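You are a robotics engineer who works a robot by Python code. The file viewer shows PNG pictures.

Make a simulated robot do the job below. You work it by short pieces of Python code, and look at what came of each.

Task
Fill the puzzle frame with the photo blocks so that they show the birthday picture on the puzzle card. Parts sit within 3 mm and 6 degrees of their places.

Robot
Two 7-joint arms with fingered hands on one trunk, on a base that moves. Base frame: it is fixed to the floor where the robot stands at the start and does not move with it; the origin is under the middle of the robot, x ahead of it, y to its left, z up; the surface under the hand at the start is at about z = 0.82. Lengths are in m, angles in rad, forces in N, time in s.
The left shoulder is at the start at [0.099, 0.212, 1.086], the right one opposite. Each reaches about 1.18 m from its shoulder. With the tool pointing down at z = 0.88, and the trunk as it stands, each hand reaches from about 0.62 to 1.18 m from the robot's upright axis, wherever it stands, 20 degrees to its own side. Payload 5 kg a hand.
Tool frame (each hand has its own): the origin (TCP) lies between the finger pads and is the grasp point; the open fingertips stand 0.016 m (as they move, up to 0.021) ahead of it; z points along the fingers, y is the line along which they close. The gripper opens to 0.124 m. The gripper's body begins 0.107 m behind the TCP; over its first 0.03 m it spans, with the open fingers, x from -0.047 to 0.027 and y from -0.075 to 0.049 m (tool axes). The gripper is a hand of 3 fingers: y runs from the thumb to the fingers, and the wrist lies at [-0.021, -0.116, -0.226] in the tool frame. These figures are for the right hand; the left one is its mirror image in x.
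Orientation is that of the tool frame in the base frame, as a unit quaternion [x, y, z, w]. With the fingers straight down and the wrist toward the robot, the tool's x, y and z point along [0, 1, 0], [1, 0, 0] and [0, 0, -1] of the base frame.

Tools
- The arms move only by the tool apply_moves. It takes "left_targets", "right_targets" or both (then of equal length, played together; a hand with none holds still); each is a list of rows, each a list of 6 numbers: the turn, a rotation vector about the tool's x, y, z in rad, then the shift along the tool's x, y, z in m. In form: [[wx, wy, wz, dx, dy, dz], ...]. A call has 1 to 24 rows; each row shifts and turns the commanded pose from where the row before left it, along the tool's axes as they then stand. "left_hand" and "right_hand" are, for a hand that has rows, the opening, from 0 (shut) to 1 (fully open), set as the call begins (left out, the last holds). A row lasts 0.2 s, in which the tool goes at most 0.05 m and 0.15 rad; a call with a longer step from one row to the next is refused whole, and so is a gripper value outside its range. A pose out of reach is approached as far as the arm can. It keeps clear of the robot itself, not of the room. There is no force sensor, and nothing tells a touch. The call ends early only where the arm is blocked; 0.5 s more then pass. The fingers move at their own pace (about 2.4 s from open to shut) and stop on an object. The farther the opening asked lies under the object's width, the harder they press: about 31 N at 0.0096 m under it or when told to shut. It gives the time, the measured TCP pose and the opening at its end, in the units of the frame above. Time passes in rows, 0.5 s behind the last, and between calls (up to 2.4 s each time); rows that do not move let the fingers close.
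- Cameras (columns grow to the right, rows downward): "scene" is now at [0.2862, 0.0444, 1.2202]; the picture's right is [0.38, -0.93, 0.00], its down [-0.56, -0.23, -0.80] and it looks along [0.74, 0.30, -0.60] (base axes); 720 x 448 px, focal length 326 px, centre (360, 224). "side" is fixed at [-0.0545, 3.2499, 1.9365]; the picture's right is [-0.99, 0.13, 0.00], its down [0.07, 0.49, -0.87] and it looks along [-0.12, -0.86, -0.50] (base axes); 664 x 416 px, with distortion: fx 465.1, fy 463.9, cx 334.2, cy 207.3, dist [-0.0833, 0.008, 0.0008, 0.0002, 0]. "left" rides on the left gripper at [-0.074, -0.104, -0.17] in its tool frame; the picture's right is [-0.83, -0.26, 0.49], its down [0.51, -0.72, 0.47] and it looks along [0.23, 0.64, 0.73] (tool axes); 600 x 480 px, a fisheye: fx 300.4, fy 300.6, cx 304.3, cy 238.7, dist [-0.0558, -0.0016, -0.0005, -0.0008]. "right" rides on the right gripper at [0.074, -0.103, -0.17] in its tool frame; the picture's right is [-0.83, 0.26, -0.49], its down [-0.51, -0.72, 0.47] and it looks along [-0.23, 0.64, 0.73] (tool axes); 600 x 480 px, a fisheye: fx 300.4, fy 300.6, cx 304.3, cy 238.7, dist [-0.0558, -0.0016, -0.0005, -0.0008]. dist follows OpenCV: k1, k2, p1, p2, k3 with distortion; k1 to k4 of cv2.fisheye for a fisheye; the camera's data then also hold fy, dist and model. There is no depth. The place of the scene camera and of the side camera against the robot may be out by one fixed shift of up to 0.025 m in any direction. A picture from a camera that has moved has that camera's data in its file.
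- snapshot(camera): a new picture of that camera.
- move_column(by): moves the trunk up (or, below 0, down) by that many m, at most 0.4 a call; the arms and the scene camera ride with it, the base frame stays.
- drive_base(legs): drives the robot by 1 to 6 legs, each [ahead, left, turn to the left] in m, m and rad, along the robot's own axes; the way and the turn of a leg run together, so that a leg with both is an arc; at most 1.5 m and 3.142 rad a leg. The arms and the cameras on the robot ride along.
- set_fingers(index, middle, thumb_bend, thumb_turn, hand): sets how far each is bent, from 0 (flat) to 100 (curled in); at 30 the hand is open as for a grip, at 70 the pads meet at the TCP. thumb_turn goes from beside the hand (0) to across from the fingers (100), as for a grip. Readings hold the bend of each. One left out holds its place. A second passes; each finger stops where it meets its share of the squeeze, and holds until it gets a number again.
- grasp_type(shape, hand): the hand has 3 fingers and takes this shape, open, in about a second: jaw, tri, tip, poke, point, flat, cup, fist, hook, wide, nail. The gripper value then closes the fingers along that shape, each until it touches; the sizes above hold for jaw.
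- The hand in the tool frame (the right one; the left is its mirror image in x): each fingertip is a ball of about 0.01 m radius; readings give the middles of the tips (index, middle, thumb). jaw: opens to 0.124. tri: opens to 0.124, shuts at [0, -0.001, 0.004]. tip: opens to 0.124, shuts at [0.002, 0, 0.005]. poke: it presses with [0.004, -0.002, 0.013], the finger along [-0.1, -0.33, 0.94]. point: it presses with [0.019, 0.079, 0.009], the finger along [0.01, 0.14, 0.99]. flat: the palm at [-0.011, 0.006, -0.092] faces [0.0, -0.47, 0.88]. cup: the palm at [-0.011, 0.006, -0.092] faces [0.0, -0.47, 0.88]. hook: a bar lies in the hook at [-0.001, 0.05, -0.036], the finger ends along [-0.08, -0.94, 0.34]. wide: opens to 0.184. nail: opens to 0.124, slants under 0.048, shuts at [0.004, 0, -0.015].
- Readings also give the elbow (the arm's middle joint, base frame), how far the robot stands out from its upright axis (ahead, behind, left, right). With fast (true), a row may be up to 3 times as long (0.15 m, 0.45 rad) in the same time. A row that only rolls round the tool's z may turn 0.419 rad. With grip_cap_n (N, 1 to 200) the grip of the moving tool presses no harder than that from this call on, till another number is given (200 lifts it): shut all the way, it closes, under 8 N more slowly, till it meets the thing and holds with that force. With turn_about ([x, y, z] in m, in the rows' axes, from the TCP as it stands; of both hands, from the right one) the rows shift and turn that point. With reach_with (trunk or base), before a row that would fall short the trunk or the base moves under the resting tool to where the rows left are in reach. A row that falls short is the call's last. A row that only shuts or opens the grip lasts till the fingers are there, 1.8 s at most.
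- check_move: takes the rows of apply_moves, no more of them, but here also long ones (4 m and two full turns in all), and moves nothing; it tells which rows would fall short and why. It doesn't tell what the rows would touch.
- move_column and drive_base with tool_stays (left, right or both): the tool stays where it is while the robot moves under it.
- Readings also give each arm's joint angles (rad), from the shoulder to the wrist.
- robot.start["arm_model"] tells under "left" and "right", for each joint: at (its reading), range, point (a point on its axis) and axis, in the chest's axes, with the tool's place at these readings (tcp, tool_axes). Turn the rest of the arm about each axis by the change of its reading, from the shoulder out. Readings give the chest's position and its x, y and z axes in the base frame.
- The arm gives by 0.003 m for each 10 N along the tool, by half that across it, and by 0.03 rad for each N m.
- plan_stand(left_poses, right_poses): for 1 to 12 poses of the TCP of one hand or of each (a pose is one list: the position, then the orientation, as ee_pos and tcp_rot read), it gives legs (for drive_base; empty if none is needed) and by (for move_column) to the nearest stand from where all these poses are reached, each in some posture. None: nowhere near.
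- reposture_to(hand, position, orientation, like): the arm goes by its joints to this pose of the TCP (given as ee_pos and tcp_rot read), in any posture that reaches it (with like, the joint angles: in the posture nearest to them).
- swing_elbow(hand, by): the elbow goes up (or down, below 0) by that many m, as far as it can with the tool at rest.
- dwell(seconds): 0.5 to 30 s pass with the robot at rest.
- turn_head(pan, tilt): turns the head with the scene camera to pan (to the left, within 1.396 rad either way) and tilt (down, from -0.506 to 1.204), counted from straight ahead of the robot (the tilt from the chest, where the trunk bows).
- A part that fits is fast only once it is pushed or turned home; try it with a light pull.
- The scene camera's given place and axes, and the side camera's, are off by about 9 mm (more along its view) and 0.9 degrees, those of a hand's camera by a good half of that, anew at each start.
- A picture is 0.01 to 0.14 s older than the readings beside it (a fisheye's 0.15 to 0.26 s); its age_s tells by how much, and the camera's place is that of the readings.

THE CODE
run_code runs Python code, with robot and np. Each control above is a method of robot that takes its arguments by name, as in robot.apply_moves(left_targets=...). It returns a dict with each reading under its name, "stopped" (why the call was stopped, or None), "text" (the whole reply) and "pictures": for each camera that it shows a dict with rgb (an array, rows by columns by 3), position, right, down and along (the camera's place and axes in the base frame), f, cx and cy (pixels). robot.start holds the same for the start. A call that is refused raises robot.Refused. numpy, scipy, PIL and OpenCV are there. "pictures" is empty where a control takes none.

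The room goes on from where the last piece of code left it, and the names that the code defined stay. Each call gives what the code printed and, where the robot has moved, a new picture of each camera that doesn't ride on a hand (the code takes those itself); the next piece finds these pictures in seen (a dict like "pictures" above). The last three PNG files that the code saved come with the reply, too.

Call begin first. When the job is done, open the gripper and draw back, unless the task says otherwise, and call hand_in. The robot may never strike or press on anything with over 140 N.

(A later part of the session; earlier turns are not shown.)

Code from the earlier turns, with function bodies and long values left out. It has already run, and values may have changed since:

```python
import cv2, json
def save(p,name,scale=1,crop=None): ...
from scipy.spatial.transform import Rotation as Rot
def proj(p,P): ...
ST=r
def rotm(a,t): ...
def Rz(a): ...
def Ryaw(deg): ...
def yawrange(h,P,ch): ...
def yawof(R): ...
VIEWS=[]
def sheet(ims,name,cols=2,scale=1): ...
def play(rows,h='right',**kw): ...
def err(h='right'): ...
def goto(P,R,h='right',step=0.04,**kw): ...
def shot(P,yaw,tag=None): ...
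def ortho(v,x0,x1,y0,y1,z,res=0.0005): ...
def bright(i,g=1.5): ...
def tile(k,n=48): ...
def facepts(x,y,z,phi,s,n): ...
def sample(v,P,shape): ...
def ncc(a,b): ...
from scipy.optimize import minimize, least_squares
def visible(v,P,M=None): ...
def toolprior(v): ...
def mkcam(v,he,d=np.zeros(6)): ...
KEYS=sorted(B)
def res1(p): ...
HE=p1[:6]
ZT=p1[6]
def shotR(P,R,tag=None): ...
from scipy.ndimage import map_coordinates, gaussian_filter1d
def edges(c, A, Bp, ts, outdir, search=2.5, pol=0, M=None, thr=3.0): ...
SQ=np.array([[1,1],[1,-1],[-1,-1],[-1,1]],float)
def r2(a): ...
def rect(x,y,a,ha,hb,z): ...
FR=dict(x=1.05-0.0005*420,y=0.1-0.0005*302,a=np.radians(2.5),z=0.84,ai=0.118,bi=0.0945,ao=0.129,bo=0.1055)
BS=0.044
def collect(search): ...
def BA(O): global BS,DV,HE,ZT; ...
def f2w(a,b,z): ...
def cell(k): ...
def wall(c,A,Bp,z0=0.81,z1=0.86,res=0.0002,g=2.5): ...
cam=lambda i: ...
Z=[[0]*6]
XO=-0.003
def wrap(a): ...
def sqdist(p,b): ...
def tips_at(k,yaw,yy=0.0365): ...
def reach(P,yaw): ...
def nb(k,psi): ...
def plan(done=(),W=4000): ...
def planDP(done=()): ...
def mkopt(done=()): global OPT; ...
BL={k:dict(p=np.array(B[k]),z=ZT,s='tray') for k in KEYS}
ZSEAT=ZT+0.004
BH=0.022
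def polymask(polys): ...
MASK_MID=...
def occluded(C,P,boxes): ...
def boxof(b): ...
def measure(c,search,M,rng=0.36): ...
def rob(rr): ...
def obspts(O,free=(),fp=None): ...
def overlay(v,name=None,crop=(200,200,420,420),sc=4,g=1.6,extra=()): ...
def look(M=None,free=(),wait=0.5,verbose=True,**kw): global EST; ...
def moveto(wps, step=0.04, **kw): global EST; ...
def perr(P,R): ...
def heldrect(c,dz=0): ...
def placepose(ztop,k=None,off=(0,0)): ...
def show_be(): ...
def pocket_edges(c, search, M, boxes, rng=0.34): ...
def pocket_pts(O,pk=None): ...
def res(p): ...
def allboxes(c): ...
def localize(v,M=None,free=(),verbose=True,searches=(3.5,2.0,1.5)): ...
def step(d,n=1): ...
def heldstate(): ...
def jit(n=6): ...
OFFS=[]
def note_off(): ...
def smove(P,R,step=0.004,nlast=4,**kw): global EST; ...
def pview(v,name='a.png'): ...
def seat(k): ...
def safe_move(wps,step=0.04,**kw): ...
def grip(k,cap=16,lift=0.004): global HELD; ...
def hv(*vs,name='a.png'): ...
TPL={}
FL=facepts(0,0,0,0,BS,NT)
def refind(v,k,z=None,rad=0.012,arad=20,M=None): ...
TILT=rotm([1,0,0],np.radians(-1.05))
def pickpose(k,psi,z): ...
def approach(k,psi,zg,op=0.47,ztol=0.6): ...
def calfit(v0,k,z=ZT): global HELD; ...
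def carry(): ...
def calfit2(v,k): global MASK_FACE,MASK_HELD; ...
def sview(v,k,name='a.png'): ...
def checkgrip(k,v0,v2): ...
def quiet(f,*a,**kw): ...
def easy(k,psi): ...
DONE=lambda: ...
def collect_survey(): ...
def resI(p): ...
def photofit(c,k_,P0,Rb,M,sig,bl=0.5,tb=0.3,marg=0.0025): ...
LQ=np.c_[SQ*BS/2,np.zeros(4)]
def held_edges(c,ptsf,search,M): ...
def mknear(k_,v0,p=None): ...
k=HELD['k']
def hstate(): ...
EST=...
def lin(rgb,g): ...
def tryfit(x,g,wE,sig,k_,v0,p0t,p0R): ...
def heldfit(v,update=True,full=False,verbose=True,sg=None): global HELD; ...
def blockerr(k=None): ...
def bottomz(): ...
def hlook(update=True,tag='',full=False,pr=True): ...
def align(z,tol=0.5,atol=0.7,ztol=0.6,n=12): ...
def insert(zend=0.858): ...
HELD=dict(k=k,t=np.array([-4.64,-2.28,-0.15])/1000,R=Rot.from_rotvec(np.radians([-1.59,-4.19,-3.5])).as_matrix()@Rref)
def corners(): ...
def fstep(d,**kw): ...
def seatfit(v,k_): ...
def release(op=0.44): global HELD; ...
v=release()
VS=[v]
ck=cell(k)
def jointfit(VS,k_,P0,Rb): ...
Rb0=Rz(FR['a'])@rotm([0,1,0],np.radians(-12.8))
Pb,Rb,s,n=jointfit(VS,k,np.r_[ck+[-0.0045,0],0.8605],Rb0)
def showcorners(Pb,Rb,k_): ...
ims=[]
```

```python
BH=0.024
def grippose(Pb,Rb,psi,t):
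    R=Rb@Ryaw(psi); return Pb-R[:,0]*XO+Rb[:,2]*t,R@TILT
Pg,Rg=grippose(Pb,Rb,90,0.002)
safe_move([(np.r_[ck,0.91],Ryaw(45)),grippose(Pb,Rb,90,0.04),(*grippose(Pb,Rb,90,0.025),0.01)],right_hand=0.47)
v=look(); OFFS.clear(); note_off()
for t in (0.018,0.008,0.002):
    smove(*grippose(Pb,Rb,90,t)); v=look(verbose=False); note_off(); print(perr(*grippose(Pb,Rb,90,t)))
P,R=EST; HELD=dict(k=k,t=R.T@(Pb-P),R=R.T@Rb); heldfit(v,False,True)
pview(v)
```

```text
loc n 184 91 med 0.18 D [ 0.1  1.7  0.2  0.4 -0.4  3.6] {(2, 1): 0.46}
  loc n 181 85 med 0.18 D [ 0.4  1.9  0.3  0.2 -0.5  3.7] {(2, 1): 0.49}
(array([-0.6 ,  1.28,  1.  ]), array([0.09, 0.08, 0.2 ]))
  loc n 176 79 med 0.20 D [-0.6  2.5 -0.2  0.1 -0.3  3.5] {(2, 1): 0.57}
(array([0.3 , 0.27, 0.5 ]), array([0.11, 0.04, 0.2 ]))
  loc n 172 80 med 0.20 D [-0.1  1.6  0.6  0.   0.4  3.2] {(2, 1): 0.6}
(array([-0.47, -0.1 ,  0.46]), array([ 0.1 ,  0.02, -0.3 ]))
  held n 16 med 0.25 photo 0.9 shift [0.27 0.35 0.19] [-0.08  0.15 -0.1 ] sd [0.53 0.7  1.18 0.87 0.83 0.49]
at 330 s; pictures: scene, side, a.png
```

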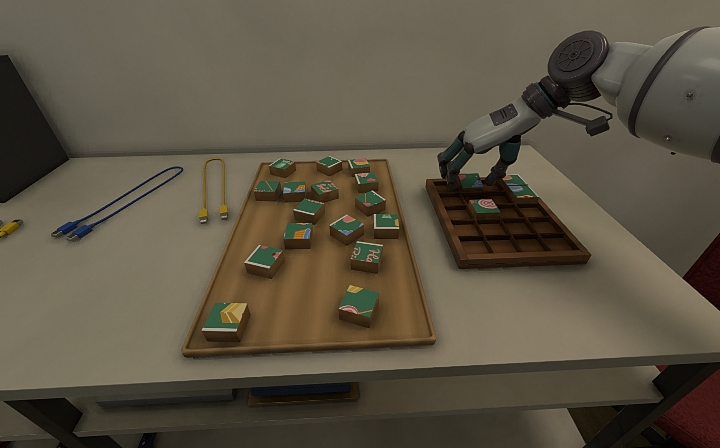

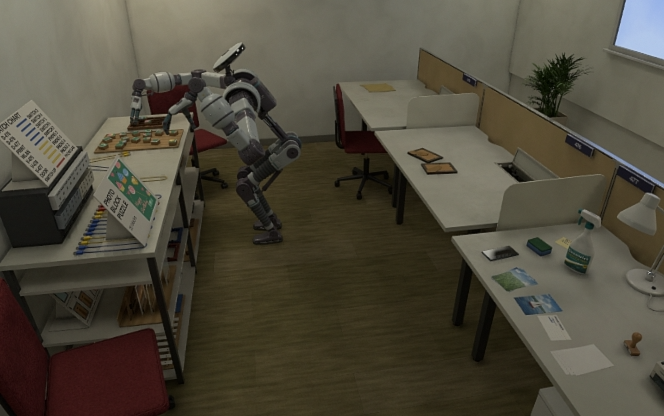

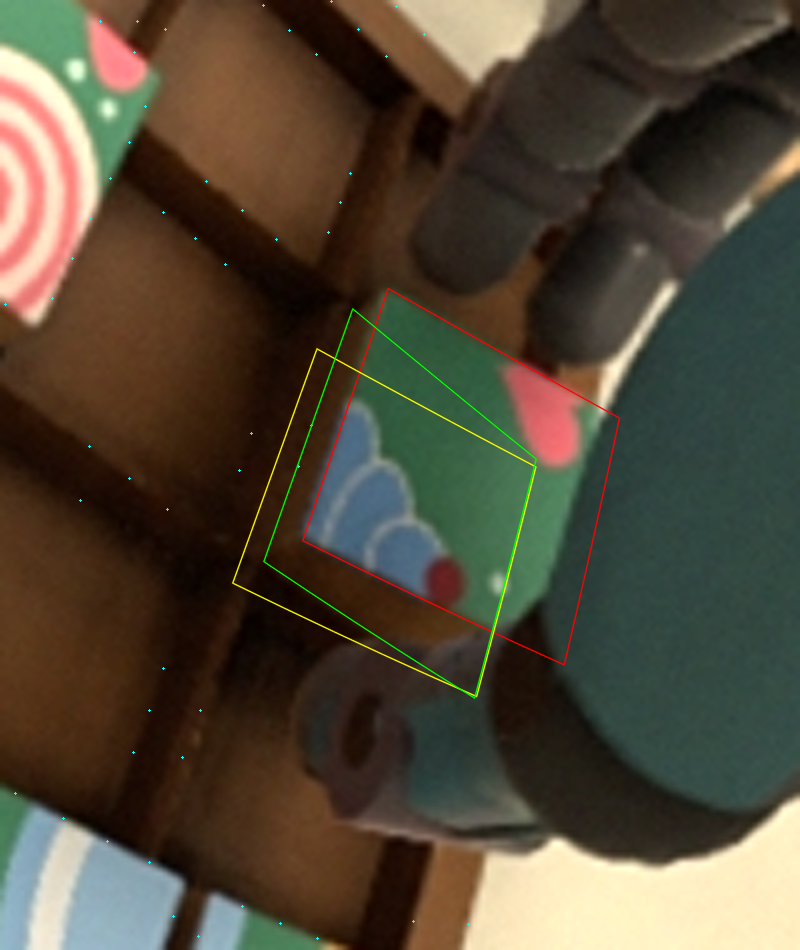

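```python
heldfit(v,True)
play(Z,right_hand=0.0,grip_cap_n=16); play(Z*2); BL[k]['s']='held'
v,e,a=hlook(True,'gripped'); heldfit(v,False,True)
fstep([0.5,0,18],step=0.003); v,e,a=hlook(True,'lifted'); heldfit(v,False,True)
moveto([placepose(0.878)]); v,e,a=hlook(True,'level'); heldfit(v,False,True); OFFS.clear(); note_off()
ZC=0.8675
def insert(zend=0.858,tries=3):
    bias=np.zeros(2)
    for attempt in range(tries):
        for z in (0.873,0.871): smove(*placepose(z)); v,e,a=hlook(pr=False); note_off()
        tol,ztol=0.4,0.6; zt=ZC+0.0015
        for i in range(12):
            smove(*placepose(zt,off=r2(FR['a'])@bias),nlast=6); v,e,a=hlook(pr=False); note_off()
            if np.abs(e[:2]-bias*1000).max()<tol and abs(a[2])<0.6 and abs(e[2]-zt*1000)<ztol: break
            tol+=0.02; ztol+=0.02
        print(' aligned',i+1,e.round(2),a.round(1))
        Pt,Rt=placepose(ZC-0.0025,off=r2(FR['a'])@bias); smove(Pt,Rt,step=0.006,nlast=6)
        v,e,a=hlook(False,' in',False); p,_=heldfit(v,False,True,False)
        keep=(HELD['t'],HELD['R']); HELD['t'],HELD['R']=v['hp']; bz=bottomz(); tl=np.degrees(np.abs(p[3:5]).max())
        print('  free fit',(p[:3]*1000).round(2),np.degrees(p[3:]).round(1),'corners',bz.round(1))
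        if bz.max()<842.9 and tl<2.5 and e[2]<ZC*1000-1.0: HELD['t'],HELD['R']=keep; break
        up=(SQ*(bz-bz.mean())[:,None]).sum(0); print('  CAUGHT',up.round(1))
        if np.linalg.norm(up)>2: bias=bias-up/np.linalg.norm(up)*0.0003
        smove(Pt+[0,0,0.009],Rt); v,e,a=hlook(True,' out',True); HELD['z0']=HELD['t'][2]; HELD['R0']=HELD['R'].copy()
    else: raise RuntimeError('did not enter')
    if zend is None: return v
    smove(np.r_[Pt[:2],Pt[2]+(zend-ZC+0.0025)],Rt,step=0.002,nlast=6); v,e,a=hlook(True,' deep',True); bz=bottomz()
    if bz.max()>839.5: print(bz); raise RuntimeError('jam')
    return v
v=insert(); pview(v)
```

```text
held n 16 med 0.25 photo 0.9 shift [0.33 0.24 0.02] [ 0.02  0.09 -0.05] sd [0.15 0.19 0.29 0.47 0.47 0.37]
  loc n 173 79 med 0.20 D [-0.1  1.7  0.6  0.2  0.4  3.6] {(2, 1): 0.72}
gripped [  1.54  -0.74 861.32] [  0.6 -16.   -0.1] | hand [-0.11 -0.74 -0.03] [-0.2 -0.2  0.5] e0.24 p1.2
  held n 16 med 0.25 photo 1.2 shift [ 0.04 -0.01 -0.05] [-0.23  0.15 -0.11] sd [0.59 0.8  1.34 0.98 0.92 0.54]
  loc n 179 84 med 0.18 D [-1.5  2.5  1.3  0.5  0.5  7.8] {(2, 1): 0.72}
lifted [  2.18  -1.06 879.59] [  0.7 -16.   -0.1] | hand [ 0.19 -0.57  0.  ] [-0.  -0.   0.2] e0.50 p1.2
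  held n 16 med 0.51 photo 1.2 shift [-0.    0.1   0.11] [-0.46  0.21 -0.21] sd [0.6  0.82 1.38 1.   0.93 0.53]
  loc n 195 107 med 0.11 D [-1.5  1.8  0.4  0.9  2.   7.5] {(2, 1): 0.51}
level [  0.04   0.04 878.72] [-0.  -0.   0.4] | hand [ 0.   -0.06  0.  ] [-0.   0.1 -0.1] e0.38 p1.4
  held n 16 med 0.47 photo 1.4 shift [-0.    0.19  0.21] [-0.82  0.49 -0.41] sd [0.59 0.82 1.36 1.07 0.91 0.57]
  loc n 193 104 med 0.11 D [-1.2  3.1 -0.4  0.6  0.4  6.8] {(2, 1): 0.54}
  loc n 191 106 med 0.12 D [-0.5  1.8  0.7  0.3  0.9  7.3] {(2, 1): 0.47}
  loc n 190 101 med 0.12 D [-0.4  2.2  0.8  0.3  0.8  7. ] {(2, 1): 0.53}
  loc n 188 94 med 0.12 D [0.5 2.7 0.9 0.3 0.8 7.8] {(2, 1): 0.51}
  loc n 188 95 med 0.12 D [-0.5  2.1  0.8  0.2  0.7  7.9] {(2, 1): 0.49}
 aligned 4 [  0.03  -0.43 869.22] [-0.3  0.1 -0.2]
  loc n 187 92 med 0.12 D [-0.8  3.3  1.2  0.7  0.6  7.9] {(2, 1): 0.53}
 in [  0.76  -0.46 865.28] [-0.3  0.1 -0.2] | hand [-0.01 -0.04  0.01] [0.1 0.2 0.1] e0.27 p1.4
  free fit [0.2  0.11 0.05] [-1.4  1.8 -0.8] corners [841.  840.1 841.5 842.4]
  loc n 183 95 med 0.14 D [-0.5  3.1  0.5  0.7  0.4  7.5] {(2, 1): 0.54}
 deep [ -0.44   0.19 858.18] [1.2 1.9 0.7] | hand [0.19 0.1  0.03] [-1.5  1.8 -0.9] e0.40 p1.3
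at 345 s; pictures: scene, side, a.png
```

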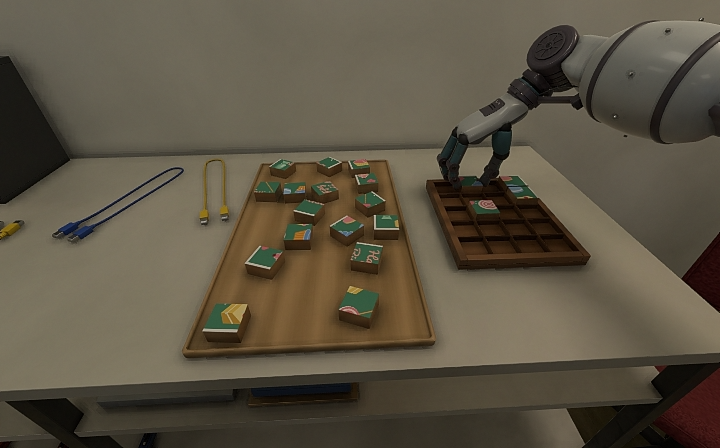

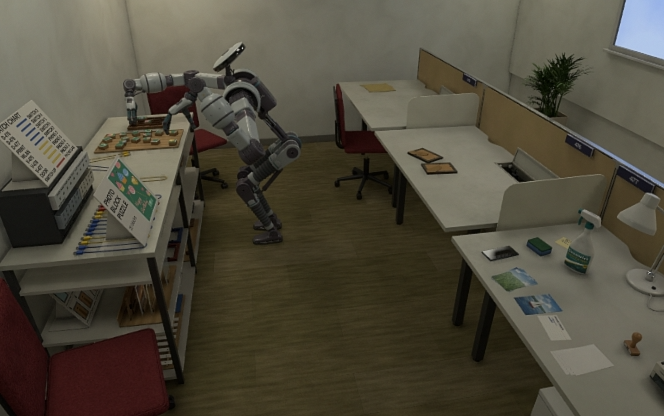

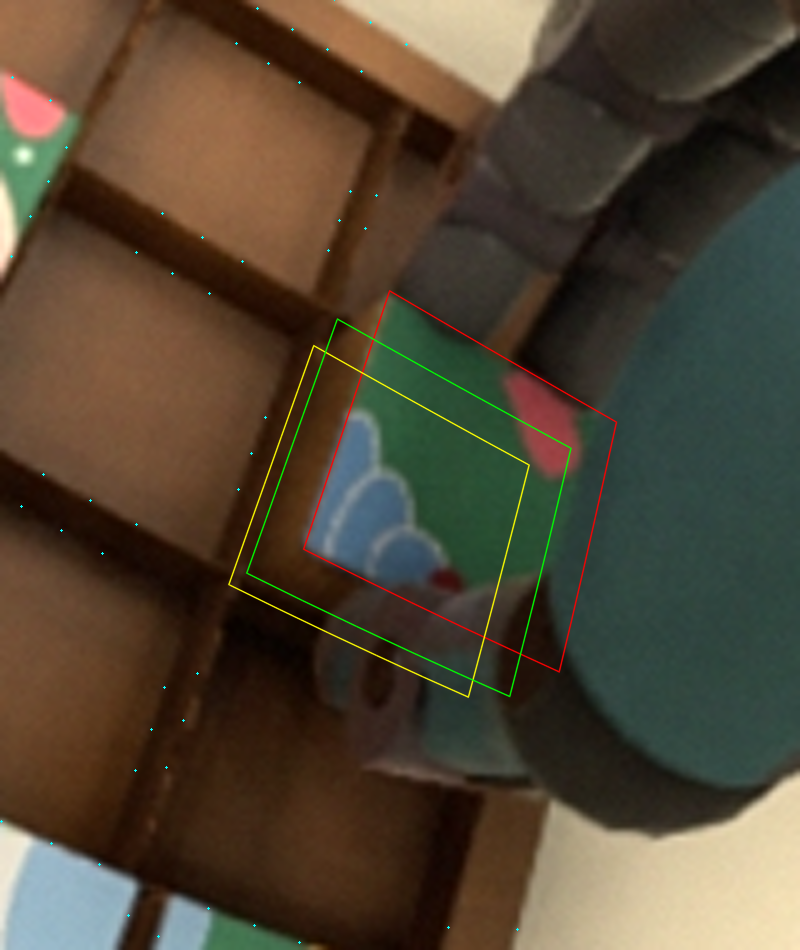

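```python
FOFF=np.zeros(3); FC=np.array([FR['x'],FR['y']])
def applyF(P,R):
    return np.r_[r2(FOFF[2])@(P[:2]-FC)+FC+FOFF[:2],P[2]],Rz(FOFF[2])@R
FV=[]
measure_all=measure
def localize(v,M=None,free=(),verbose=True,searches=(3.5,2.0,1.5),learn=True):
    global FOFF
    M=MASK_MID if M is None else M
    tp=toolprior(v); fr=tp[0][1]<0.095; v['fr']=fr; v['tp']=applyF(*tp) if fr else tp
    D=np.zeros(6); sig=np.array([.001,.001,.0006,.001,.001,.003])
    for search in searches:
        c=mkcam(v,HE,D); O=measure(c,search,M).reshape(-1,7)
        isfr=np.array([j>=20 or BL[KEYS[j]]['s']=='placed' for j in O[:,0].astype(int)],bool); O=O[isfr==fr]
        Q=pocket_edges(c,min(search,2.5),M,allboxes(c)) if fr else np.zeros((0,9)); QP=pocket_pts(Q)
        uv=np.vstack([O[:,3:5],Q[:,5:7]]); nr=np.vstack([O[:,5:7],Q[:,7:9]]); w=np.r_[np.full(len(O),0.4),np.full(len(Q),0.6)]*(1 if search<3 else 2.5)
        def res(p):
            r=((proj(mkcam(v,HE,p[:6]),np.vstack([obspts(O,free,p[6:]),QP]))-uv)*nr).sum(1)-np.r_[np.where(O[:,0]<20,0.0,0),np.zeros(len(Q))] if len(uv) else np.zeros(1); res.r=r
            return np.r_[rob(r/w) if len(uv) else 0,p[:6]/sig,p[6:]/np.tile([.004,.004,.1],len(free))]
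        o=least_squares(res,np.r_[D,np.zeros(3*len(free))],x_scale=0.001,max_nfev=20); res(o.x); D=o.x[:6]
        for n,k_ in enumerate(free): BL[k_]['p']=BL[k_]['p']+o.x[6+3*n:9+3*n]
    c=mkcam(v,HE,D); v['D']=D; v['c']=c; v['O']=np.c_[np.zeros((len(uv),3)),uv,nr]; v['r']=res.r; v['Ob']=O; ro=np.abs(res.r[:len(O)])
    v['lsd']=np.sqrt(np.diag(np.linalg.inv(o.jac.T@o.jac)))[:6]
    bad={(KEYS+['fi','fo'])[j]:round(float(np.median(ro[O[:,0]==j])),2) for j in set(O[:,0].astype(int)) if np.median(ro[O[:,0]==j])>0.6 and (O[:,0]==j).sum()>5}
    v['bad']=bad
    if fr and learn:
        FV.append(v); g=0.25
        FOFF[2]+=g*D[5]; q=applyF(*tp)[0]; FOFF[:2]+=(v['tp'][0][:2]+g*D[:2])-q[:2]
    if verbose or bad: print('  loc n',len(O),len(Q),'med %.2f'%np.median(np.abs(res.r)),'D',(D*1000).round(1),bad if bad else '')
    return c['tool']
def refit_placed():
    for k_ in DONE():
        j=KEYS.index(k_); data=[(x['c'],x['Ob'][x['Ob'][:,0]==j]) for x in FV[BL[k_].get('since',0):]]
        data=[d for d in data if len(d[1])>=4]
        # one view per distinct camera place
        seen_={}; 
        for c,O in data: seen_[tuple(np.round(c['position']/0.02))]=(c,O)
        data=list(seen_.values())
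        if not data: continue
        def res(p): return np.r_[rob(np.concatenate([((proj(c,obspts(O,[k_],p))-O[:,3:5])*O[:,5:7]).sum(1) for c,O in data])/0.4),p/[.002,.002,.03]]
        BL[k_]['p']=BL[k_]['p']+least_squares(res,np.zeros(3),x_scale=0.001).x
def release(op=0.44):
    global HELD
    k_=HELD['k']; r=play(Z,right_hand=op); r=play(Z)
    BL[k_].update(s='placed',p=np.r_[cell(k_),FR['a']],z=ZSEAT,since=len(FV)); HELD=None
    P,R=EST; moveto([(P+[0,0,0.012],R,0.006),(np.r_[P[:2],0.892],R,0.012)])
    v=look(free=[k_],verbose=False); sf=seatfit(v,k_); print('seat',k_,seat(k_),'dz,tilt',sf,'FOFF',(FOFF*1000).round(1)); v['sf']=sf
    if abs(sf[0][0])>2.8 or np.abs(sf[0][1:]).max()>4: sview(v,k_); raise RuntimeError('not seated')
    # a second look from the side, for the landmarks
    P,R=EST; y=yawof(R); moveto([(np.r_[P[:2]-R[:2,0]*0.05,0.905],R)]); look(verbose=False); refit_placed()
    return v
for x in VIEWS[-9:]: EST=localize(x,verbose=False)
print(FOFF, x['D'])
v=release(); sview(v,k); print({k_:seat(k_) for k_ in DONE()})
```

```text
[-0.00029949  0.00195741  0.00776666] [-0.00011004  0.00079058  0.00041586  0.0007699   0.00070632  0.00093339]
seat (0, 1) [0.12 0.2  0.51] dz,tilt (array([0.1, 0.6, 0.3]), np.float64(1.1)) FOFF [-0.2  1.5  8.1]
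{(0, 1): array([0.19, 0.16, 0.68]), (0, 3): array([0.  , 0.38, 0.38]), (1, 3): array([-0.58,  0.12,  0.23]), (2, 1): array([0.25, 0.72, 0.57])}
at 350 s; pictures: scene, side, a.png
```

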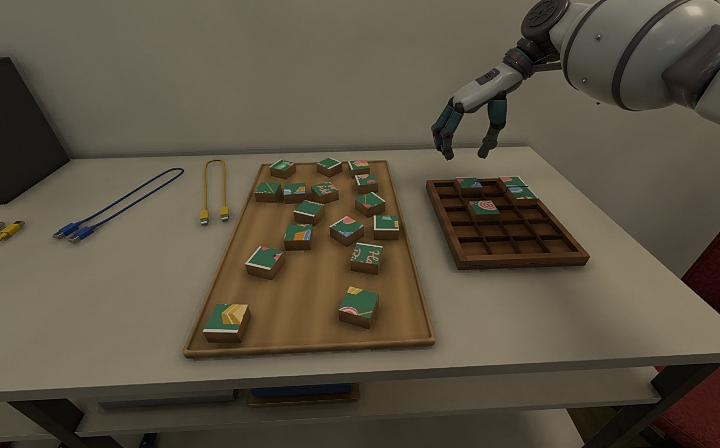

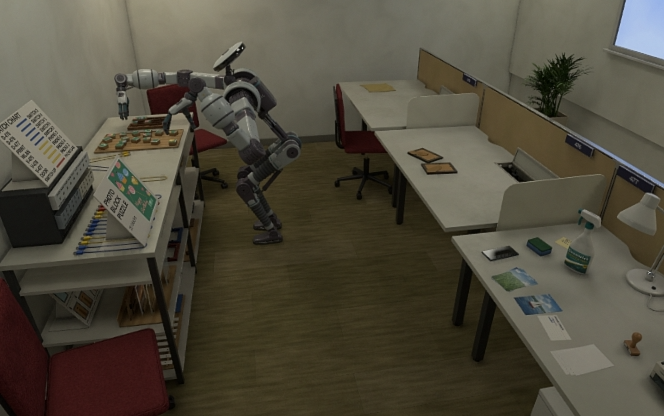

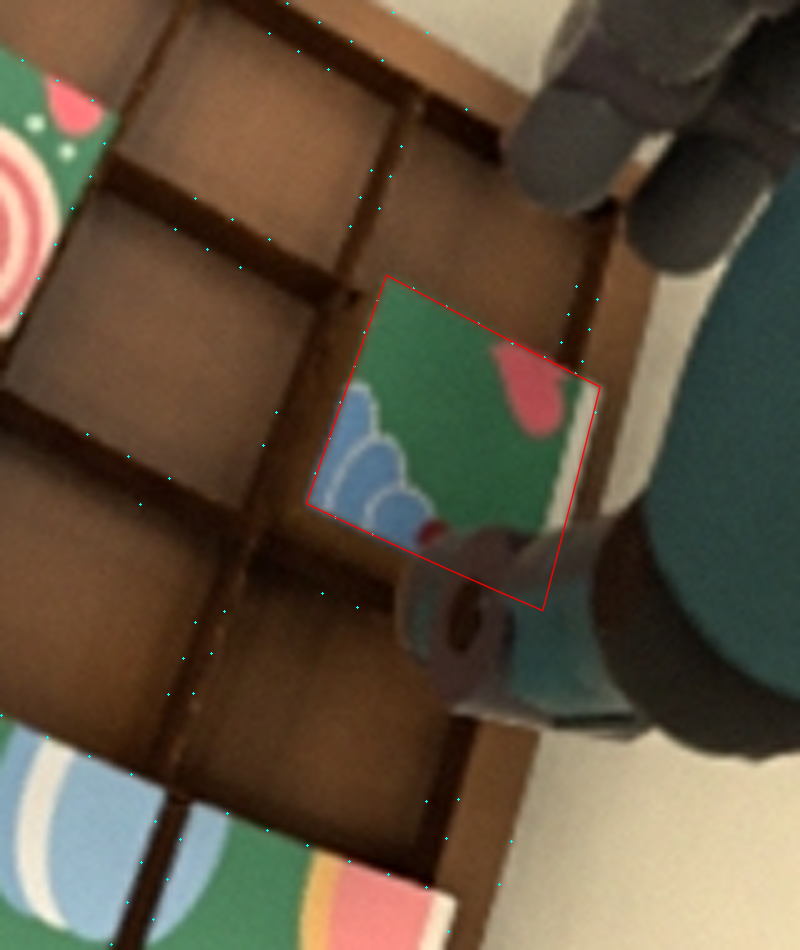

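```python
YO=-0.002
def pickpose(k_,psi,z):
    yp=wrap(psi+np.degrees(BL[k_]['p'][2])); R=Ryaw(yp)
    return np.r_[BL[k_]['p'][:2]-R[:2,0]*XO-R[:2,1]*YO,z],R@TILT
def grip(k_,v0,cap=16,lift=0.005):
    global HELD
    mknear(k_,v0)
    play(Z,right_hand=0.0,grip_cap_n=cap); play(Z*2)
    BL[k_]['s']='held'
    P,R=EST; HELD=dict(k=k_,t=R.T@(np.r_[BL[k_]['p'][:2],ZT]-P),R=R.T@Rz(BL[k_]['p'][2]))
    v=look(verbose=False); P,R=EST; HELD=dict(k=k_,t=R.T@(np.r_[BL[k_]['p'][:2],ZT]-P),R=R.T@Rz(BL[k_]['p'][2]))
    heldfit(v,verbose=False); heldfit(v,verbose=False); print('  width',ST['right_grip_width'],'t',(HELD['t']*1000).round(2),'p %.1f'%v['ph'])
    moveto([(P+[0,0,lift],R)],step=0.004)
    v2=look(verbose=False); p,m=heldfit(v2,False,True)
    if abs(p[2])>0.0015 or np.abs(p[3:5]).max()>0.045 or ST['right_grip_width']<0.033 or v2['ph']>3: hv(v,v2); raise RuntimeError('bad grip')
    heldfit(v2,verbose=False)
    return v,v2
def easy(k_,psi):
    global k
    k=k_; print('=====',k_,psi)
    v0=approach(k_,psi,ZT+0.0012,ztol=0.9)
    grip(k_,v0); carry(); insert(); v=release(); return sview(v,k_,None)
ims=[]
for kk,psi in [((0,2),0),((2,3),90)]:
    ims.append(easy(kk,psi))
sheet(ims,'a.png',3,0.6)
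```

```text
===== (0, 2) 0
at grip (0, 2) (array([-0.28,  0.52,  0.37]), array([ 0.17, -0.06, -0.28]))
  width 0.039 t [-3.56 -1.14  1.56] p 1.0
  held n 16 med 0.06 photo 1.0 shift [-0.14  0.1   0.29] [-0.25 -0.54 -0.05] sd [0.51 0.7  1.17 0.6  0.52 0.19]
hover [  1.39   4.73 879.76] [0.4 0.1 1.4] | hand [0.18 0.2  0.05] [ 0.2  0.7 -0.4] e0.15 p1.2
  loc n 124 38 med 0.12 D [-0.2 -0.6  0.6 -0.1 -0.2  0.9] {(0, 1): 0.86}
 aligned 2 [ -0.21   0.4  869.49] [ 0.4  0.  -0.2]
  loc n 125 36 med 0.15 D [ 0.1  0.4  0.6 -0.7 -0.  -0.4] {(0, 1): 0.62}
 in [  0.74   0.2  866.74] [-0.2 -0.1 -0.1] | hand [-0.13  0.02 -0.05] [-0.6 -1.4 -0.2] e0.20 p1.6
  free fit [-0.37  0.41  0.6 ] [-1.9 -0.1 -0.4] corners [842.8 843.1 841.6 841.3]
  CAUGHT [ 3.  -0.5]
 out [  1.4   -0.17 873.42] [ 1.2 -1.1  1.3] | hand [-0.48  0.13  0.14] [ 0.6  1.4 -0.9] e0.15 p1.4
  loc n 125 38 med 0.16 D [-0.7  0.2  0.2 -0.6 -0.2  0.3] {(0, 1): 0.61}
 aligned 3 [ -0.41  -0.26 868.87] [-0.1 -0.4  0. ]
  loc n 125 37 med 0.19 D [ 0.2 -0.3  0.6 -0.5 -0.7  0.6] {(0, 1): 0.63}
 in [ -0.9   -0.22 865.9 ] [-0.   0.3 -0. ] | hand [-0.11  0.17 -0.01] [ 0.1 -0.1 -0.1] e0.18 p1.5
  free fit [-0.18  0.26  0.14] [ 0.2 -0.3 -0.1] corners [841.5 841.7 842.1 841.8]
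  loc n 124 36 med 0.18 D [-0.   0.3 -0.7 -0.3 -0.5  0.6] {(0, 1): 0.71}
 deep [ -0.71  -0.44 864.62] [-0.3  3.6  0.2] | hand [-0.66  0.83 -1.21] [ 3.2 -0.2 -0.5] e0.20 p1.5
[839.19202685 839.38571841 842.15151931 841.95782775]
Traceback (most recent call last):
  File "code55", line 26, in <module>
    ims.append(easy(kk,psi))
               ~~~~^^^^^^^^
  File "code55", line 23, in easy
    grip(k_,v0); carry(); insert(); v=release(); return sview(v,k_,None)
                          ~~~~~~^^
  File "code53", line 29, in insert
    if bz.max()>839.5: print(bz); raise RuntimeError('jam')
                                  ^^^^^^^^^^^^^^^^^^^^^^^^^
RuntimeError: jam
at 380 s; pictures: scene, side
```

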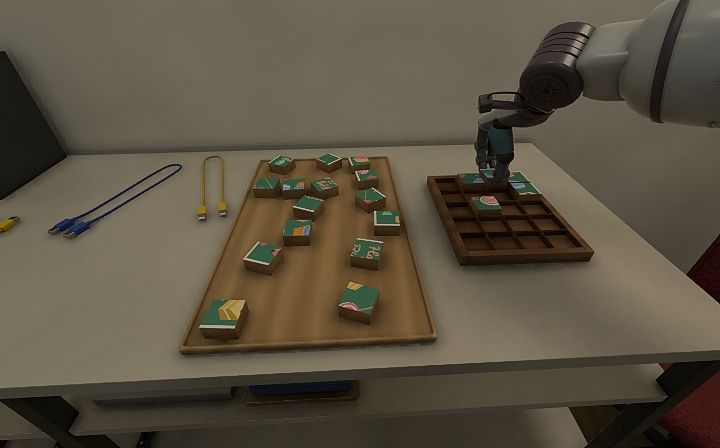

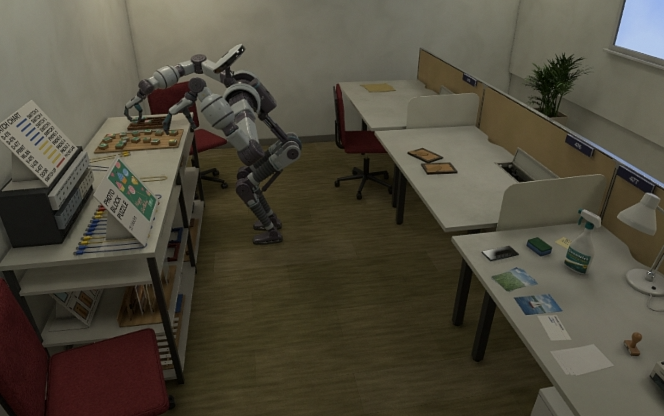

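```python
im1=pview(VIEWS[-1],None)
smove(*placepose(0.874),nlast=6); v,e,a=hlook(True,'out',True); HELD['z0']=HELD['t'][2]; HELD['R0']=HELD['R'].copy(); print(HELD['t'])
def rimmed(k_): return k_[0] in(0,4) or k_[1] in(0,3)
def insert(zend=0.858,tries=4,zin=0.8638):
    k_=HELD['k']; zc=0.8675 if rimmed(k_) else 0.8665
    for attempt in range(tries):
        for z in (0.873,0.871): smove(*placepose(z)); v,e,a=hlook(pr=False); note_off()
        tol,ztol=0.35,0.6; zt=zc+0.0013
        for i in range(14):
            smove(*placepose(zt,off=np.random.uniform(-.00015,.00015,2)),nlast=8); v,e,a=hlook(pr=False); note_off()
            if np.abs(e[:2]).max()<tol and abs(a[2])<0.5 and abs(e[2]-zt*1000)<ztol and i>0: break
            tol+=0.02; ztol+=0.02
        print(' aligned',i+1,e.round(2),a.round(1))
        lat=np.zeros(2); zcmd=max(zend,0.8635); Pt,Rt=placepose(0.0); ok=False
        for j in range(7):
            smove(Pt+np.r_[r2(FR['a'])@lat,zcmd],Rt,step=0.006,nlast=8)
            v=look(verbose=False); p,m=heldfit(v,False,True,False); keep=(HELD['t'],HELD['R']); HELD['t'],HELD['R']=v['hp']; e,a=blockerr(); bz=bottomz(); HELD['t'],HELD['R']=keep
            ztool=blockerr()[0][2]
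            print('  cmd %.1f'%(zcmd*1000),e.round(2),a.round(1),'ztool %.1f'%ztool,'hand',(p[:3]*1000).round(1),np.degrees(p[3:]).round(1),'corners',bz.round(1))
            tl=np.abs(a[:2]).max()
            if ztool<zend*1000+1.2 and bz.max()<zend*1000-24+3.0: ok=True; break
            if tl>4.5 or abs(p[2])>0.002: break
            if ztool-zcmd*1000<1.3 and tl<2.5 and e[2]-zcmd*1000<2.0: zcmd=max(zend,zcmd-(0.002 if zcmd>0.862 else 0.0035))
            else:
                lat=np.clip(lat-0.8*np.clip(e[:2],-1,1)/1000,-.001,.001); print('   caught, shift',(lat*1000).round(1))
        if ok: return v
        smove(Pt+[0,0,0.874],Rt,nlast=8); v,e,a=hlook(True,' out',True); HELD['z0']=HELD['t'][2]; HELD['R0']=HELD['R'].copy()
        if abs(HELD['t'][2]-0.002)>0.0045: raise RuntimeError('grip changed')
    raise RuntimeError('did not enter')
v=insert(); sheet([im1,pview(v,None)],'a.png')
```

```text
out [  0.58   0.56 872.42] [-0.2 -1.7 -0.7] | hand [ 0.13 -0.33  1.26] [-1.7 -0.4  1. ] e0.21 p1.4
[-0.00481356  0.00012542  0.00267995]
 aligned 2 [  0.27  -0.11 868.86] [ 0.1  0.1 -0. ]
  loc n 124 35 med 0.19 D [ 0.8  0.3 -0.  -0.7 -0.5 -0.1] {(0, 1): 0.62}
  cmd 863.5 [  0.01   0.37 865.4 ] [-0.2  0.6 -1.1] ztool 865.2 hand [ 0.5 -0.  -0.3] [ 0.6 -0.3  1. ] corners [841.1 841.3 841.7 841.6]
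   caught, shift [-0.  -0.3]
  cmd 863.5 [ -0.05   0.5  865.56] [-0.1  0.5 -1.2] ztool 865.2 hand [ 0.5 -0.1 -0.4] [ 0.5 -0.3  1.1] corners [841.3 841.4 841.8 841.7]
   caught, shift [ 0.  -0.7]
  cmd 863.5 [ -0.12   0.49 865.46] [-0.3 -0.3 -0.8] ztool 865.4 hand [ 0.4  0.1 -0.1] [-0.2 -0.4  0.8] corners [841.5 841.7 841.5 841.3]
   caught, shift [ 0.1 -1. ]
  cmd 863.5 [ -0.5    0.42 865.62] [-0.3  0.3 -0.9] ztool 865.2 hand [ 0.6 -0.2 -0.5] [ 0.2 -0.5  0.8] corners [841.4 841.6 841.8 841.6]
   caught, shift [ 0.5 -1. ]
  loc n 123 35 med 0.19 D [-0.2 -1.   0.2 -0.7 -0.6  0. ] {(0, 1): 0.61}
  cmd 863.5 [ -0.56   0.17 865.58] [-0.4  0.5 -1. ] ztool 865.2 hand [ 0.6 -0.2 -0.5] [ 0.4 -0.6  0.9] corners [841.3 841.6 841.9 841.6]
   caught, shift [ 1. -1.]
  cmd 863.5 [ -0.    -0.19 865.35] [-1.   0.4 -0.8] ztool 865.0 hand [ 0.5 -0.2 -0.4] [ 0.3 -1.1  0.7] corners [840.8 841.6 841.9 841.1]
   caught, shift [ 1.  -0.8]
  loc n 123 34 med 0.18 D [-0.2  0.   0.6 -0.7 -0.6 -0.3] {(0, 1): 0.66}
  cmd 863.5 [  0.9   -0.6  863.22] [ 0.3 -0.2 -0.7] ztool 862.9 hand [ 0.6 -0.5 -0.4] [-0.3  0.1  0.7] corners [839.4 839.2 839.  839.3]
 out [ -0.07   0.35 874.  ] [ 0.4 -0.3 -0.7] | hand [ 0.5  -0.4  -0.21] [-0.4  0.2  0.7] e0.16 p1.5
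  loc n 124 38 med 0.16 D [ 0.1  0.3 -1.2 -0.6 -0.5 -0.3] {(0, 1): 0.65}
 aligned 5 [  0.06  -0.17 869.  ] [-0.1 -0.3 -0.2]
  loc n 123 33 med 0.18 D [-0.1 -0.2 -0.  -1.1 -0.2  0.8] {(0, 1): 0.73}
  cmd 863.5 [  0.69  -0.33 862.59] [-1.4 -0.1  0.1] ztool 862.3 hand [-0.2 -0.1 -0.3] [ 0.3 -1.3 -0.4] corners [838.1 839.2 839.1 838.1]
  cmd 861.5 [  0.71  -0.48 860.38] [-1.4 -0.3  0. ] ztool 860.1 hand [-0.2 -0.2 -0.2] [ 0.  -1.3 -0.3] corners [836.  837.  836.8 835.8]
  loc n 123 32 med 0.17 D [-0.4 -1.1 -0.3 -0.5 -0.5 -3. ] {(0, 1): 0.62}
  cmd 858.0 [  0.78  -0.5  858.5 ] [-1.1 -0.5  0.1] ztool 858.3 hand [-0.3 -0.3 -0.2] [-0.1 -1.  -0.3] corners [834.3 835.1 834.7 833.9]
at 405 s; pictures: scene, side, a.png
```

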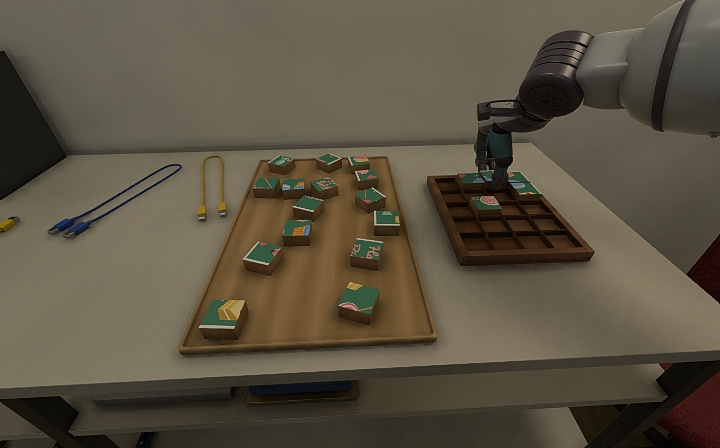

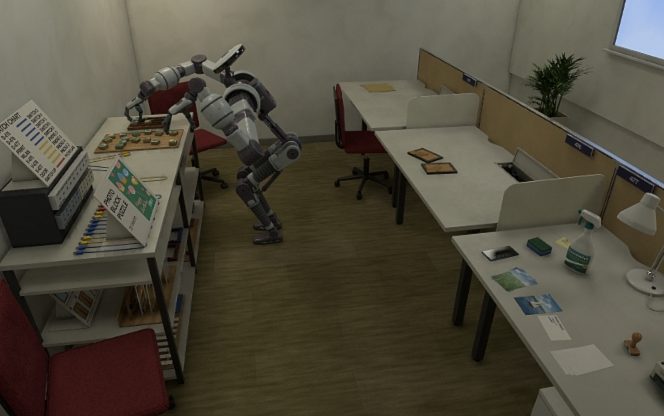

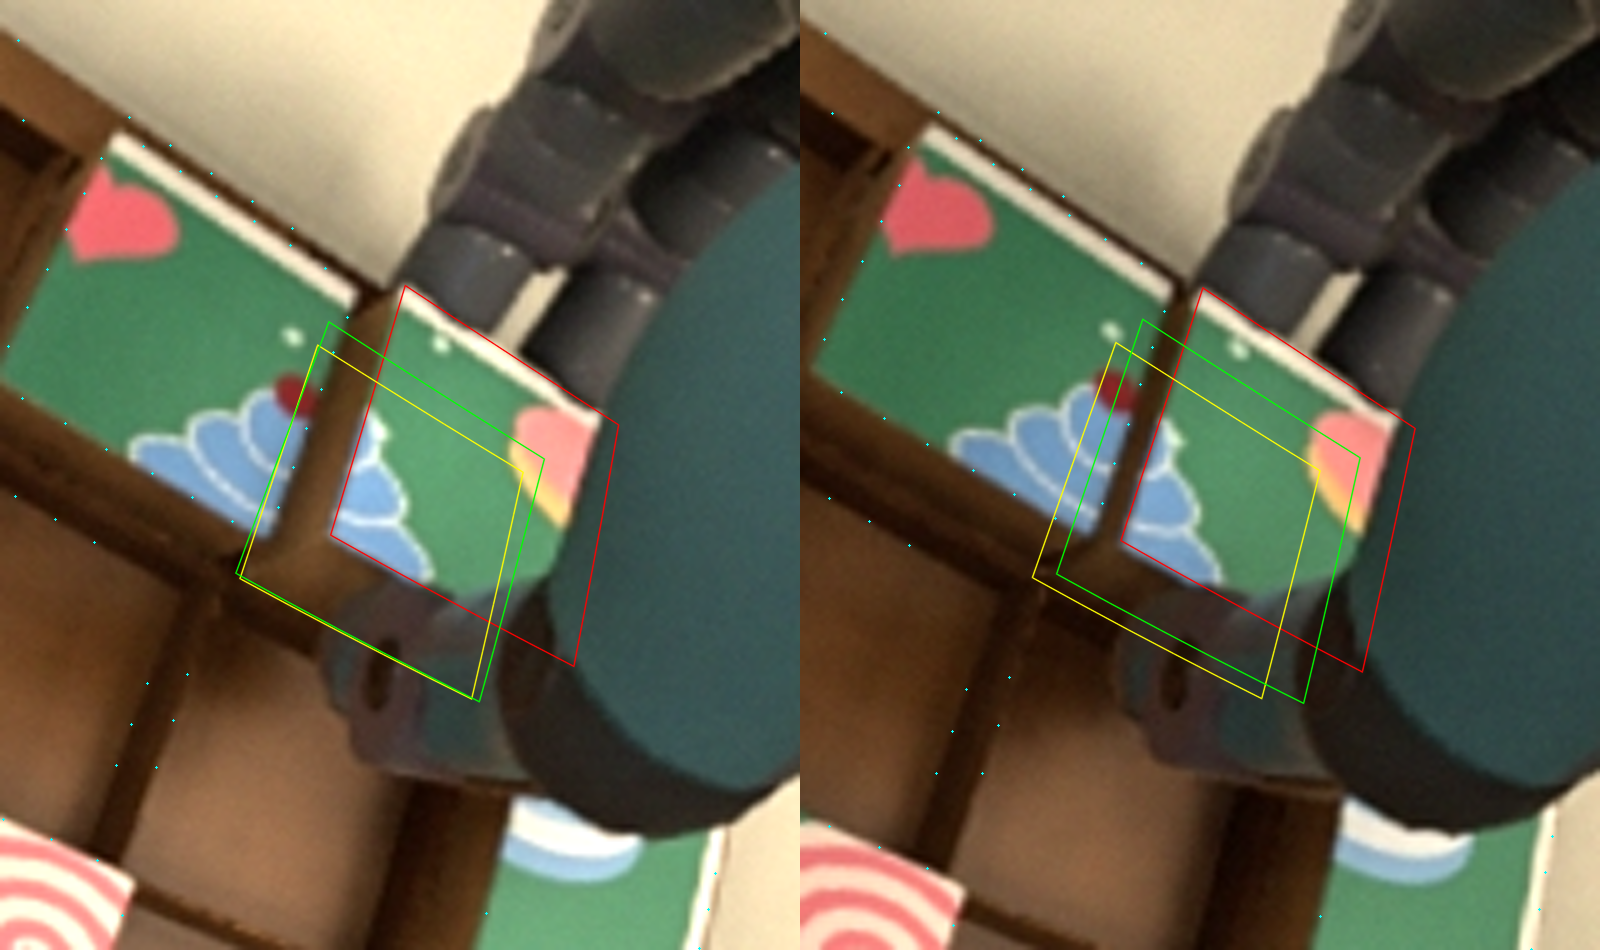

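```python
v=release(); im1=sview(v,k,None)
def insert(zend=0.858,tries=3,zfirst=0.8635):
    k_=HELD['k']; zc=0.8675 if rimmed(k_) else 0.8657
    for attempt in range(tries):
        for z in (0.873,0.871): smove(*placepose(z)); v,e,a=hlook(pr=False); note_off()
        tol,ztol=0.35,0.6; zt=zc+0.0013
        for i in range(14):
            smove(*placepose(zt,off=np.random.uniform(-.00015,.00015,2)),nlast=8); v,e,a=hlook(pr=False); note_off()
            if np.abs(e[:2]).max()<tol and abs(a[2])<0.5 and abs(e[2]-zt*1000)<ztol and i>0: break
            tol+=0.02; ztol+=0.02
        print(' aligned',i+1,e.round(2),a.round(1))
        lat=np.zeros(2); zcmd=max(zend,zfirst); Pt,Rt=placepose(0.0); ok=False; nc=0; dy=0
        ray=r2(-FR['a'])@(Rt[:2,:2]@np.array([-0.6,0.8])); aim=[0,0,1,1,-1,-1,0,0]
        for j in range(14):
            smove(Pt+np.r_[r2(FR['a'])@lat,zcmd],Rz(np.radians(dy))@Rt,step=0.006,nlast=8)
            v=look(verbose=False); p,m=heldfit(v,False,True,False); keep=(HELD['t'],HELD['R']); HELD['t'],HELD['R']=v['hp']; e,a=blockerr(); bz=bottomz(); HELD['t'],HELD['R']=keep
            heldfit(v,False,False,False); HELD['t'],HELD['R']=v['hp']; e1,a1=blockerr(); HELD['t'],HELD['R']=keep
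            ztool=blockerr()[0][2]
            print('  cmd %.1f'%(zcmd*1000),e1.round(2),'free',e.round(1),a.round(1),'hand',(p[:3]*1000).round(1),np.degrees(p[3:]).round(1))
            tl=np.degrees(np.abs(p[3:5]).max())
            if ztool<zend*1000+1.2 and e[2]<zend*1000+2.2 and tl<3.5: ok=True; break
            if tl>4.5 or abs(p[2])>0.0025: break
            if ztool-zcmd*1000<1.2 and tl<3 and e[2]-zcmd*1000<2.2: zcmd=max(zend,zcmd-(0.002 if zcmd>0.862 else 0.0035))
            else:
                if nc>=7: break
                lat=np.clip(lat+np.clip(ray*0.6*aim[nc]-e1[:2],-.8,.8)/1000,-.0014,.0014); dy=np.clip(dy-0.7*a1[2],-1.5,1.5); nc+=1; print('   caught, shift',(lat*1000).round(1))
        if ok: return v
        smove(Pt+[0,0,0.874],Rt,nlast=8); v,e,a=hlook(True,' out',tl>3)
        if tl>3: HELD['R0']=HELD['R'].copy(); HELD['z0']=0.5*(HELD['z0']+HELD['t'][2])
        if abs(HELD['t'][2]-0.002)>0.0045: raise RuntimeError('grip changed')
    raise RuntimeError('did not enter')
sheet([im1,easy((2,3),90)],'a.png',2,0.6)
```

```text
loc n 145 40 med 0.14 D [-0.2  0.6  0.1 -0.6 -0.1  0.8] {(0, 1): 0.62}
seat (0, 2) [-0.31  0.47  0.38] dz,tilt (array([-0.3, -0. ,  0.3]), np.float64(1.9)) FOFF [-0.2  1.9  9.1]
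===== (2, 3) 90
at grip (2, 3) (array([ 0.4 , -0.1 , -0.78]), array([-0.29,  0.37, -0.04]))
  width 0.0366 t [-3.21 -0.76  0.52] p 1.0
  held n 16 med 0.20 photo 1.0 shift [ 0.03 -0.09 -0.07] [ 0.17  0.65 -0.  ] sd [0.51 0.7  1.15 0.7  0.72 0.31]
hover [ -2.86  -0.69 877.88] [-1.   1.1  1.3] | hand [ 1.4  -1.47  0.2 ] [ 1.1  1.2 -0.9] e1.05 p6.4
 aligned 2 [  0.31  -0.07 869.21] [-0.1  0.1  0.1]
  cmd 863.5 [ -0.74  -1.59 866.78] free [ -8.7  -3.3 865.1] [-2.7 18.1  1.4] hand [ 1.1 -2.7  1.7] [ 3.3 18.2 -0.8]
 out [ -9.34  -3.96 872.5 ] [-3.8 19.2  1.8] | hand [ 1.21 -2.58  1.78] [ 4.3 19.1 -1.1] e0.55 p2.0
 aligned 14 [ -0.81  -0.22 870.27] [ 0.3 -0.1 -0.8]
  cmd 863.5 [ -0.58  -0.23 870.11] free [ -0.3  -5.2 864.9] [-10.3   9.7 -10.5] hand [-3.   0.8  6.5] [16.1 -3.9  6.8]
 out [  1.67  -8.22 867.04] [-15.9   5.3  -8.6] | hand [-3.42  0.56  5.67] [ 15.3 -10.    2.9] e0.59 p12.2
Traceback (most recent call last):
  File "code57", line 33, in <module>
    sheet([im1,easy((2,3),90)],'a.png',2,0.6)
               ~~~~^^^^^^^^^^
  File "code55", line 23, in easy
    grip(k_,v0); carry(); insert(); v=release(); return sview(v,k_,None)
                          ~~~~~~^^
  File "code57", line 31, in insert
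    if abs(HELD['t'][2]-0.002)>0.0045: raise RuntimeError('grip changed')
                                       ^^^^^^^^^^^^^^^^^^^^^^^^^^^^^^^^^^
RuntimeError: grip changed
at 465 s; pictures: scene, side
```

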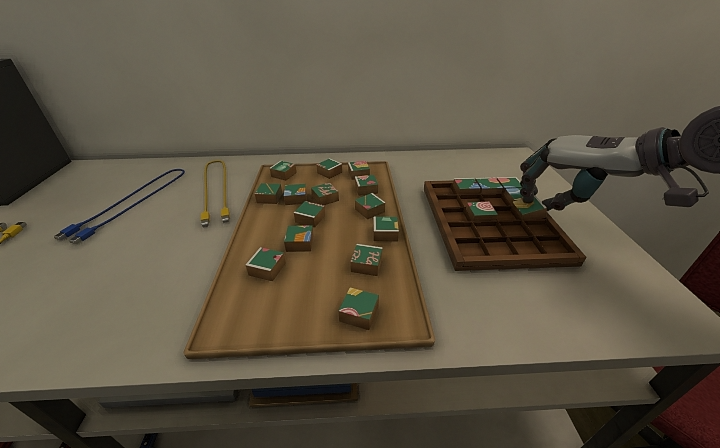

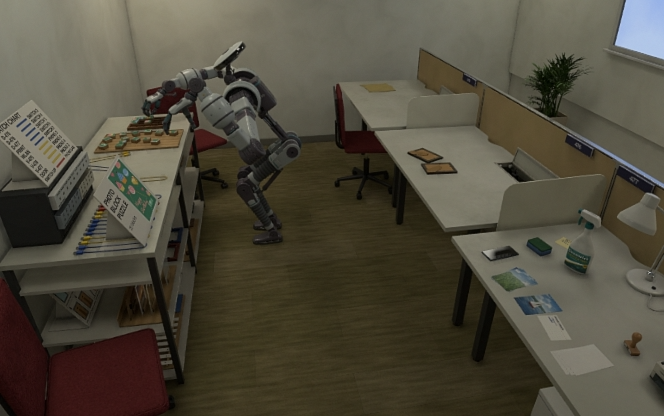

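```python
i0=max(i for i,x in enumerate(VIEWS) if x['stm']['right_grip_width']>0.05)
sel=[i0+2,i0+3,i0+6,i0+8,i0+9,i0+11,i0+14,len(VIEWS)-3,len(VIEWS)-1]
ims=[]
for i in sel:
    x=VIEWS[i]; im=cv2.resize(bright(x['rgb'][200:400,210:410],2),None,fx=2.5,fy=2.5,interpolation=cv2.INTER_CUBIC); cv2.putText(im,str(i-i0),(5,20),0,0.7,(255,0,0),2); ims.append(im)
    P,R=x['c']['tool']; print(i-i0,P.round(4),np.degrees(Rot.from_matrix(R@Ryaw(92.7).T).as_rotvec()).round(1),x['stm']['right_grip_width'],x['stm']['right_fingertips'],round(x.get('ph',0),1),(x['D']*1000).round(1))
sheet(ims,'a.png',3); save(bright(VIEWS[-1]['rgb'],2),'b.png',1.8)
save(bright(seen['scene']['rgb'],1.8),'c.png',5,(420,100,720,280))
print(FOFF)
```

```text
2 [0.5989 0.3837 0.8581] [  0.3  -0.8 -94.7] 0.0368 [[0.0074, 0.0281, 0.0051], [-0.0162, 0.0289, 0.0047], [-0.0007, -0.0313, 0.0038]] 1.0 [0. 0. 0. 0. 0. 0.]
3 [ 0.8393 -0.1206  0.8786] [ 1.2 -0.8  0.1] 0.0335 [[0.0087, 0.0272, 0.0053], [-0.016, 0.0246, 0.0046], [-0.0003, -0.0282, 0.0025]] 6.4 [-0.   0.5  1.   0.7  0.7 -1. ]
6 [ 0.8417 -0.1203  0.87  ] [ 2.3 -2.  -1.2] 0.0346 [[0.0087, 0.0272, 0.0053], [-0.016, 0.0246, 0.0046], [-0.0003, -0.0282, 0.0025]] 6.7 [ 0.2 -0.2  0.6  0.4  0.8 -1.1]
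8 [ 0.8414 -0.1197  0.8677] [ 2.5 -2.2 -1.7] 0.0357 [[0.0081, 0.0264, 0.0035], [-0.0158, 0.0242, 0.0029], [-0.0004, -0.0289, 0.0029]] 6.8 [ 0.8  0.2  0.   0.5  0.8 -1.5]
9 [ 0.8412 -0.12    0.8752] [ 2.3 -2.  -1.7] 0.0354 [[0.0089, 0.0255, 0.0049], [-0.0158, 0.0242, 0.0029], [-0.0004, -0.0289, 0.0029]] 2.0 [ 0.4  0.4 -0.1  0.4  0.6 -0.3]
11 [ 0.8443 -0.1197  0.8765] [ 10.2 -20.8 -13.6] 0.0299 [[0.0083, 0.0196, 0.0037], [-0.0159, 0.0238, 0.004], [-0.0004, -0.0262, 0.0029]] 12.4 [-0.2 -0.5  1.3 -0.5  0.3  1.4]
14 [ 0.8473 -0.1293  0.8729] [ 16.6 -17.1 -40.3] 0.0183 [[0.0083, 0.0141, 0.0036], [-0.0145, 0.0185, 0.004], [-0.004, -0.0189, 0.0031]] 13.8 [-0.8 -3.4  1.1 -1.1 -0.3  1.3]
25 [ 0.8435 -0.1305  0.8714] [ 15.3 -16.5 -47.8] 0.0166 [[0.0088, 0.0141, 0.0043], [-0.016, 0.018, 0.0046], [-0.0048, -0.0183, 0.0014]] 13.5 [-0.1  0.1  1.2 -0.9 -0.5  0.3]
27 [ 0.8443 -0.1303  0.8728] [ 14.7 -16.4 -47.1] 0.0174 [[0.0082, 0.0131, 0.0038], [-0.0149, 0.017, 0.0052], [-0.0042, -0.0182, 0.002]] 12.2 [ 0.4 -0.1  0.6 -1.3 -0.3  0.3]
[-0.00073416 -0.00205422  0.00856497]
at 465 s; pictures: a.png, b.png, c.png
```

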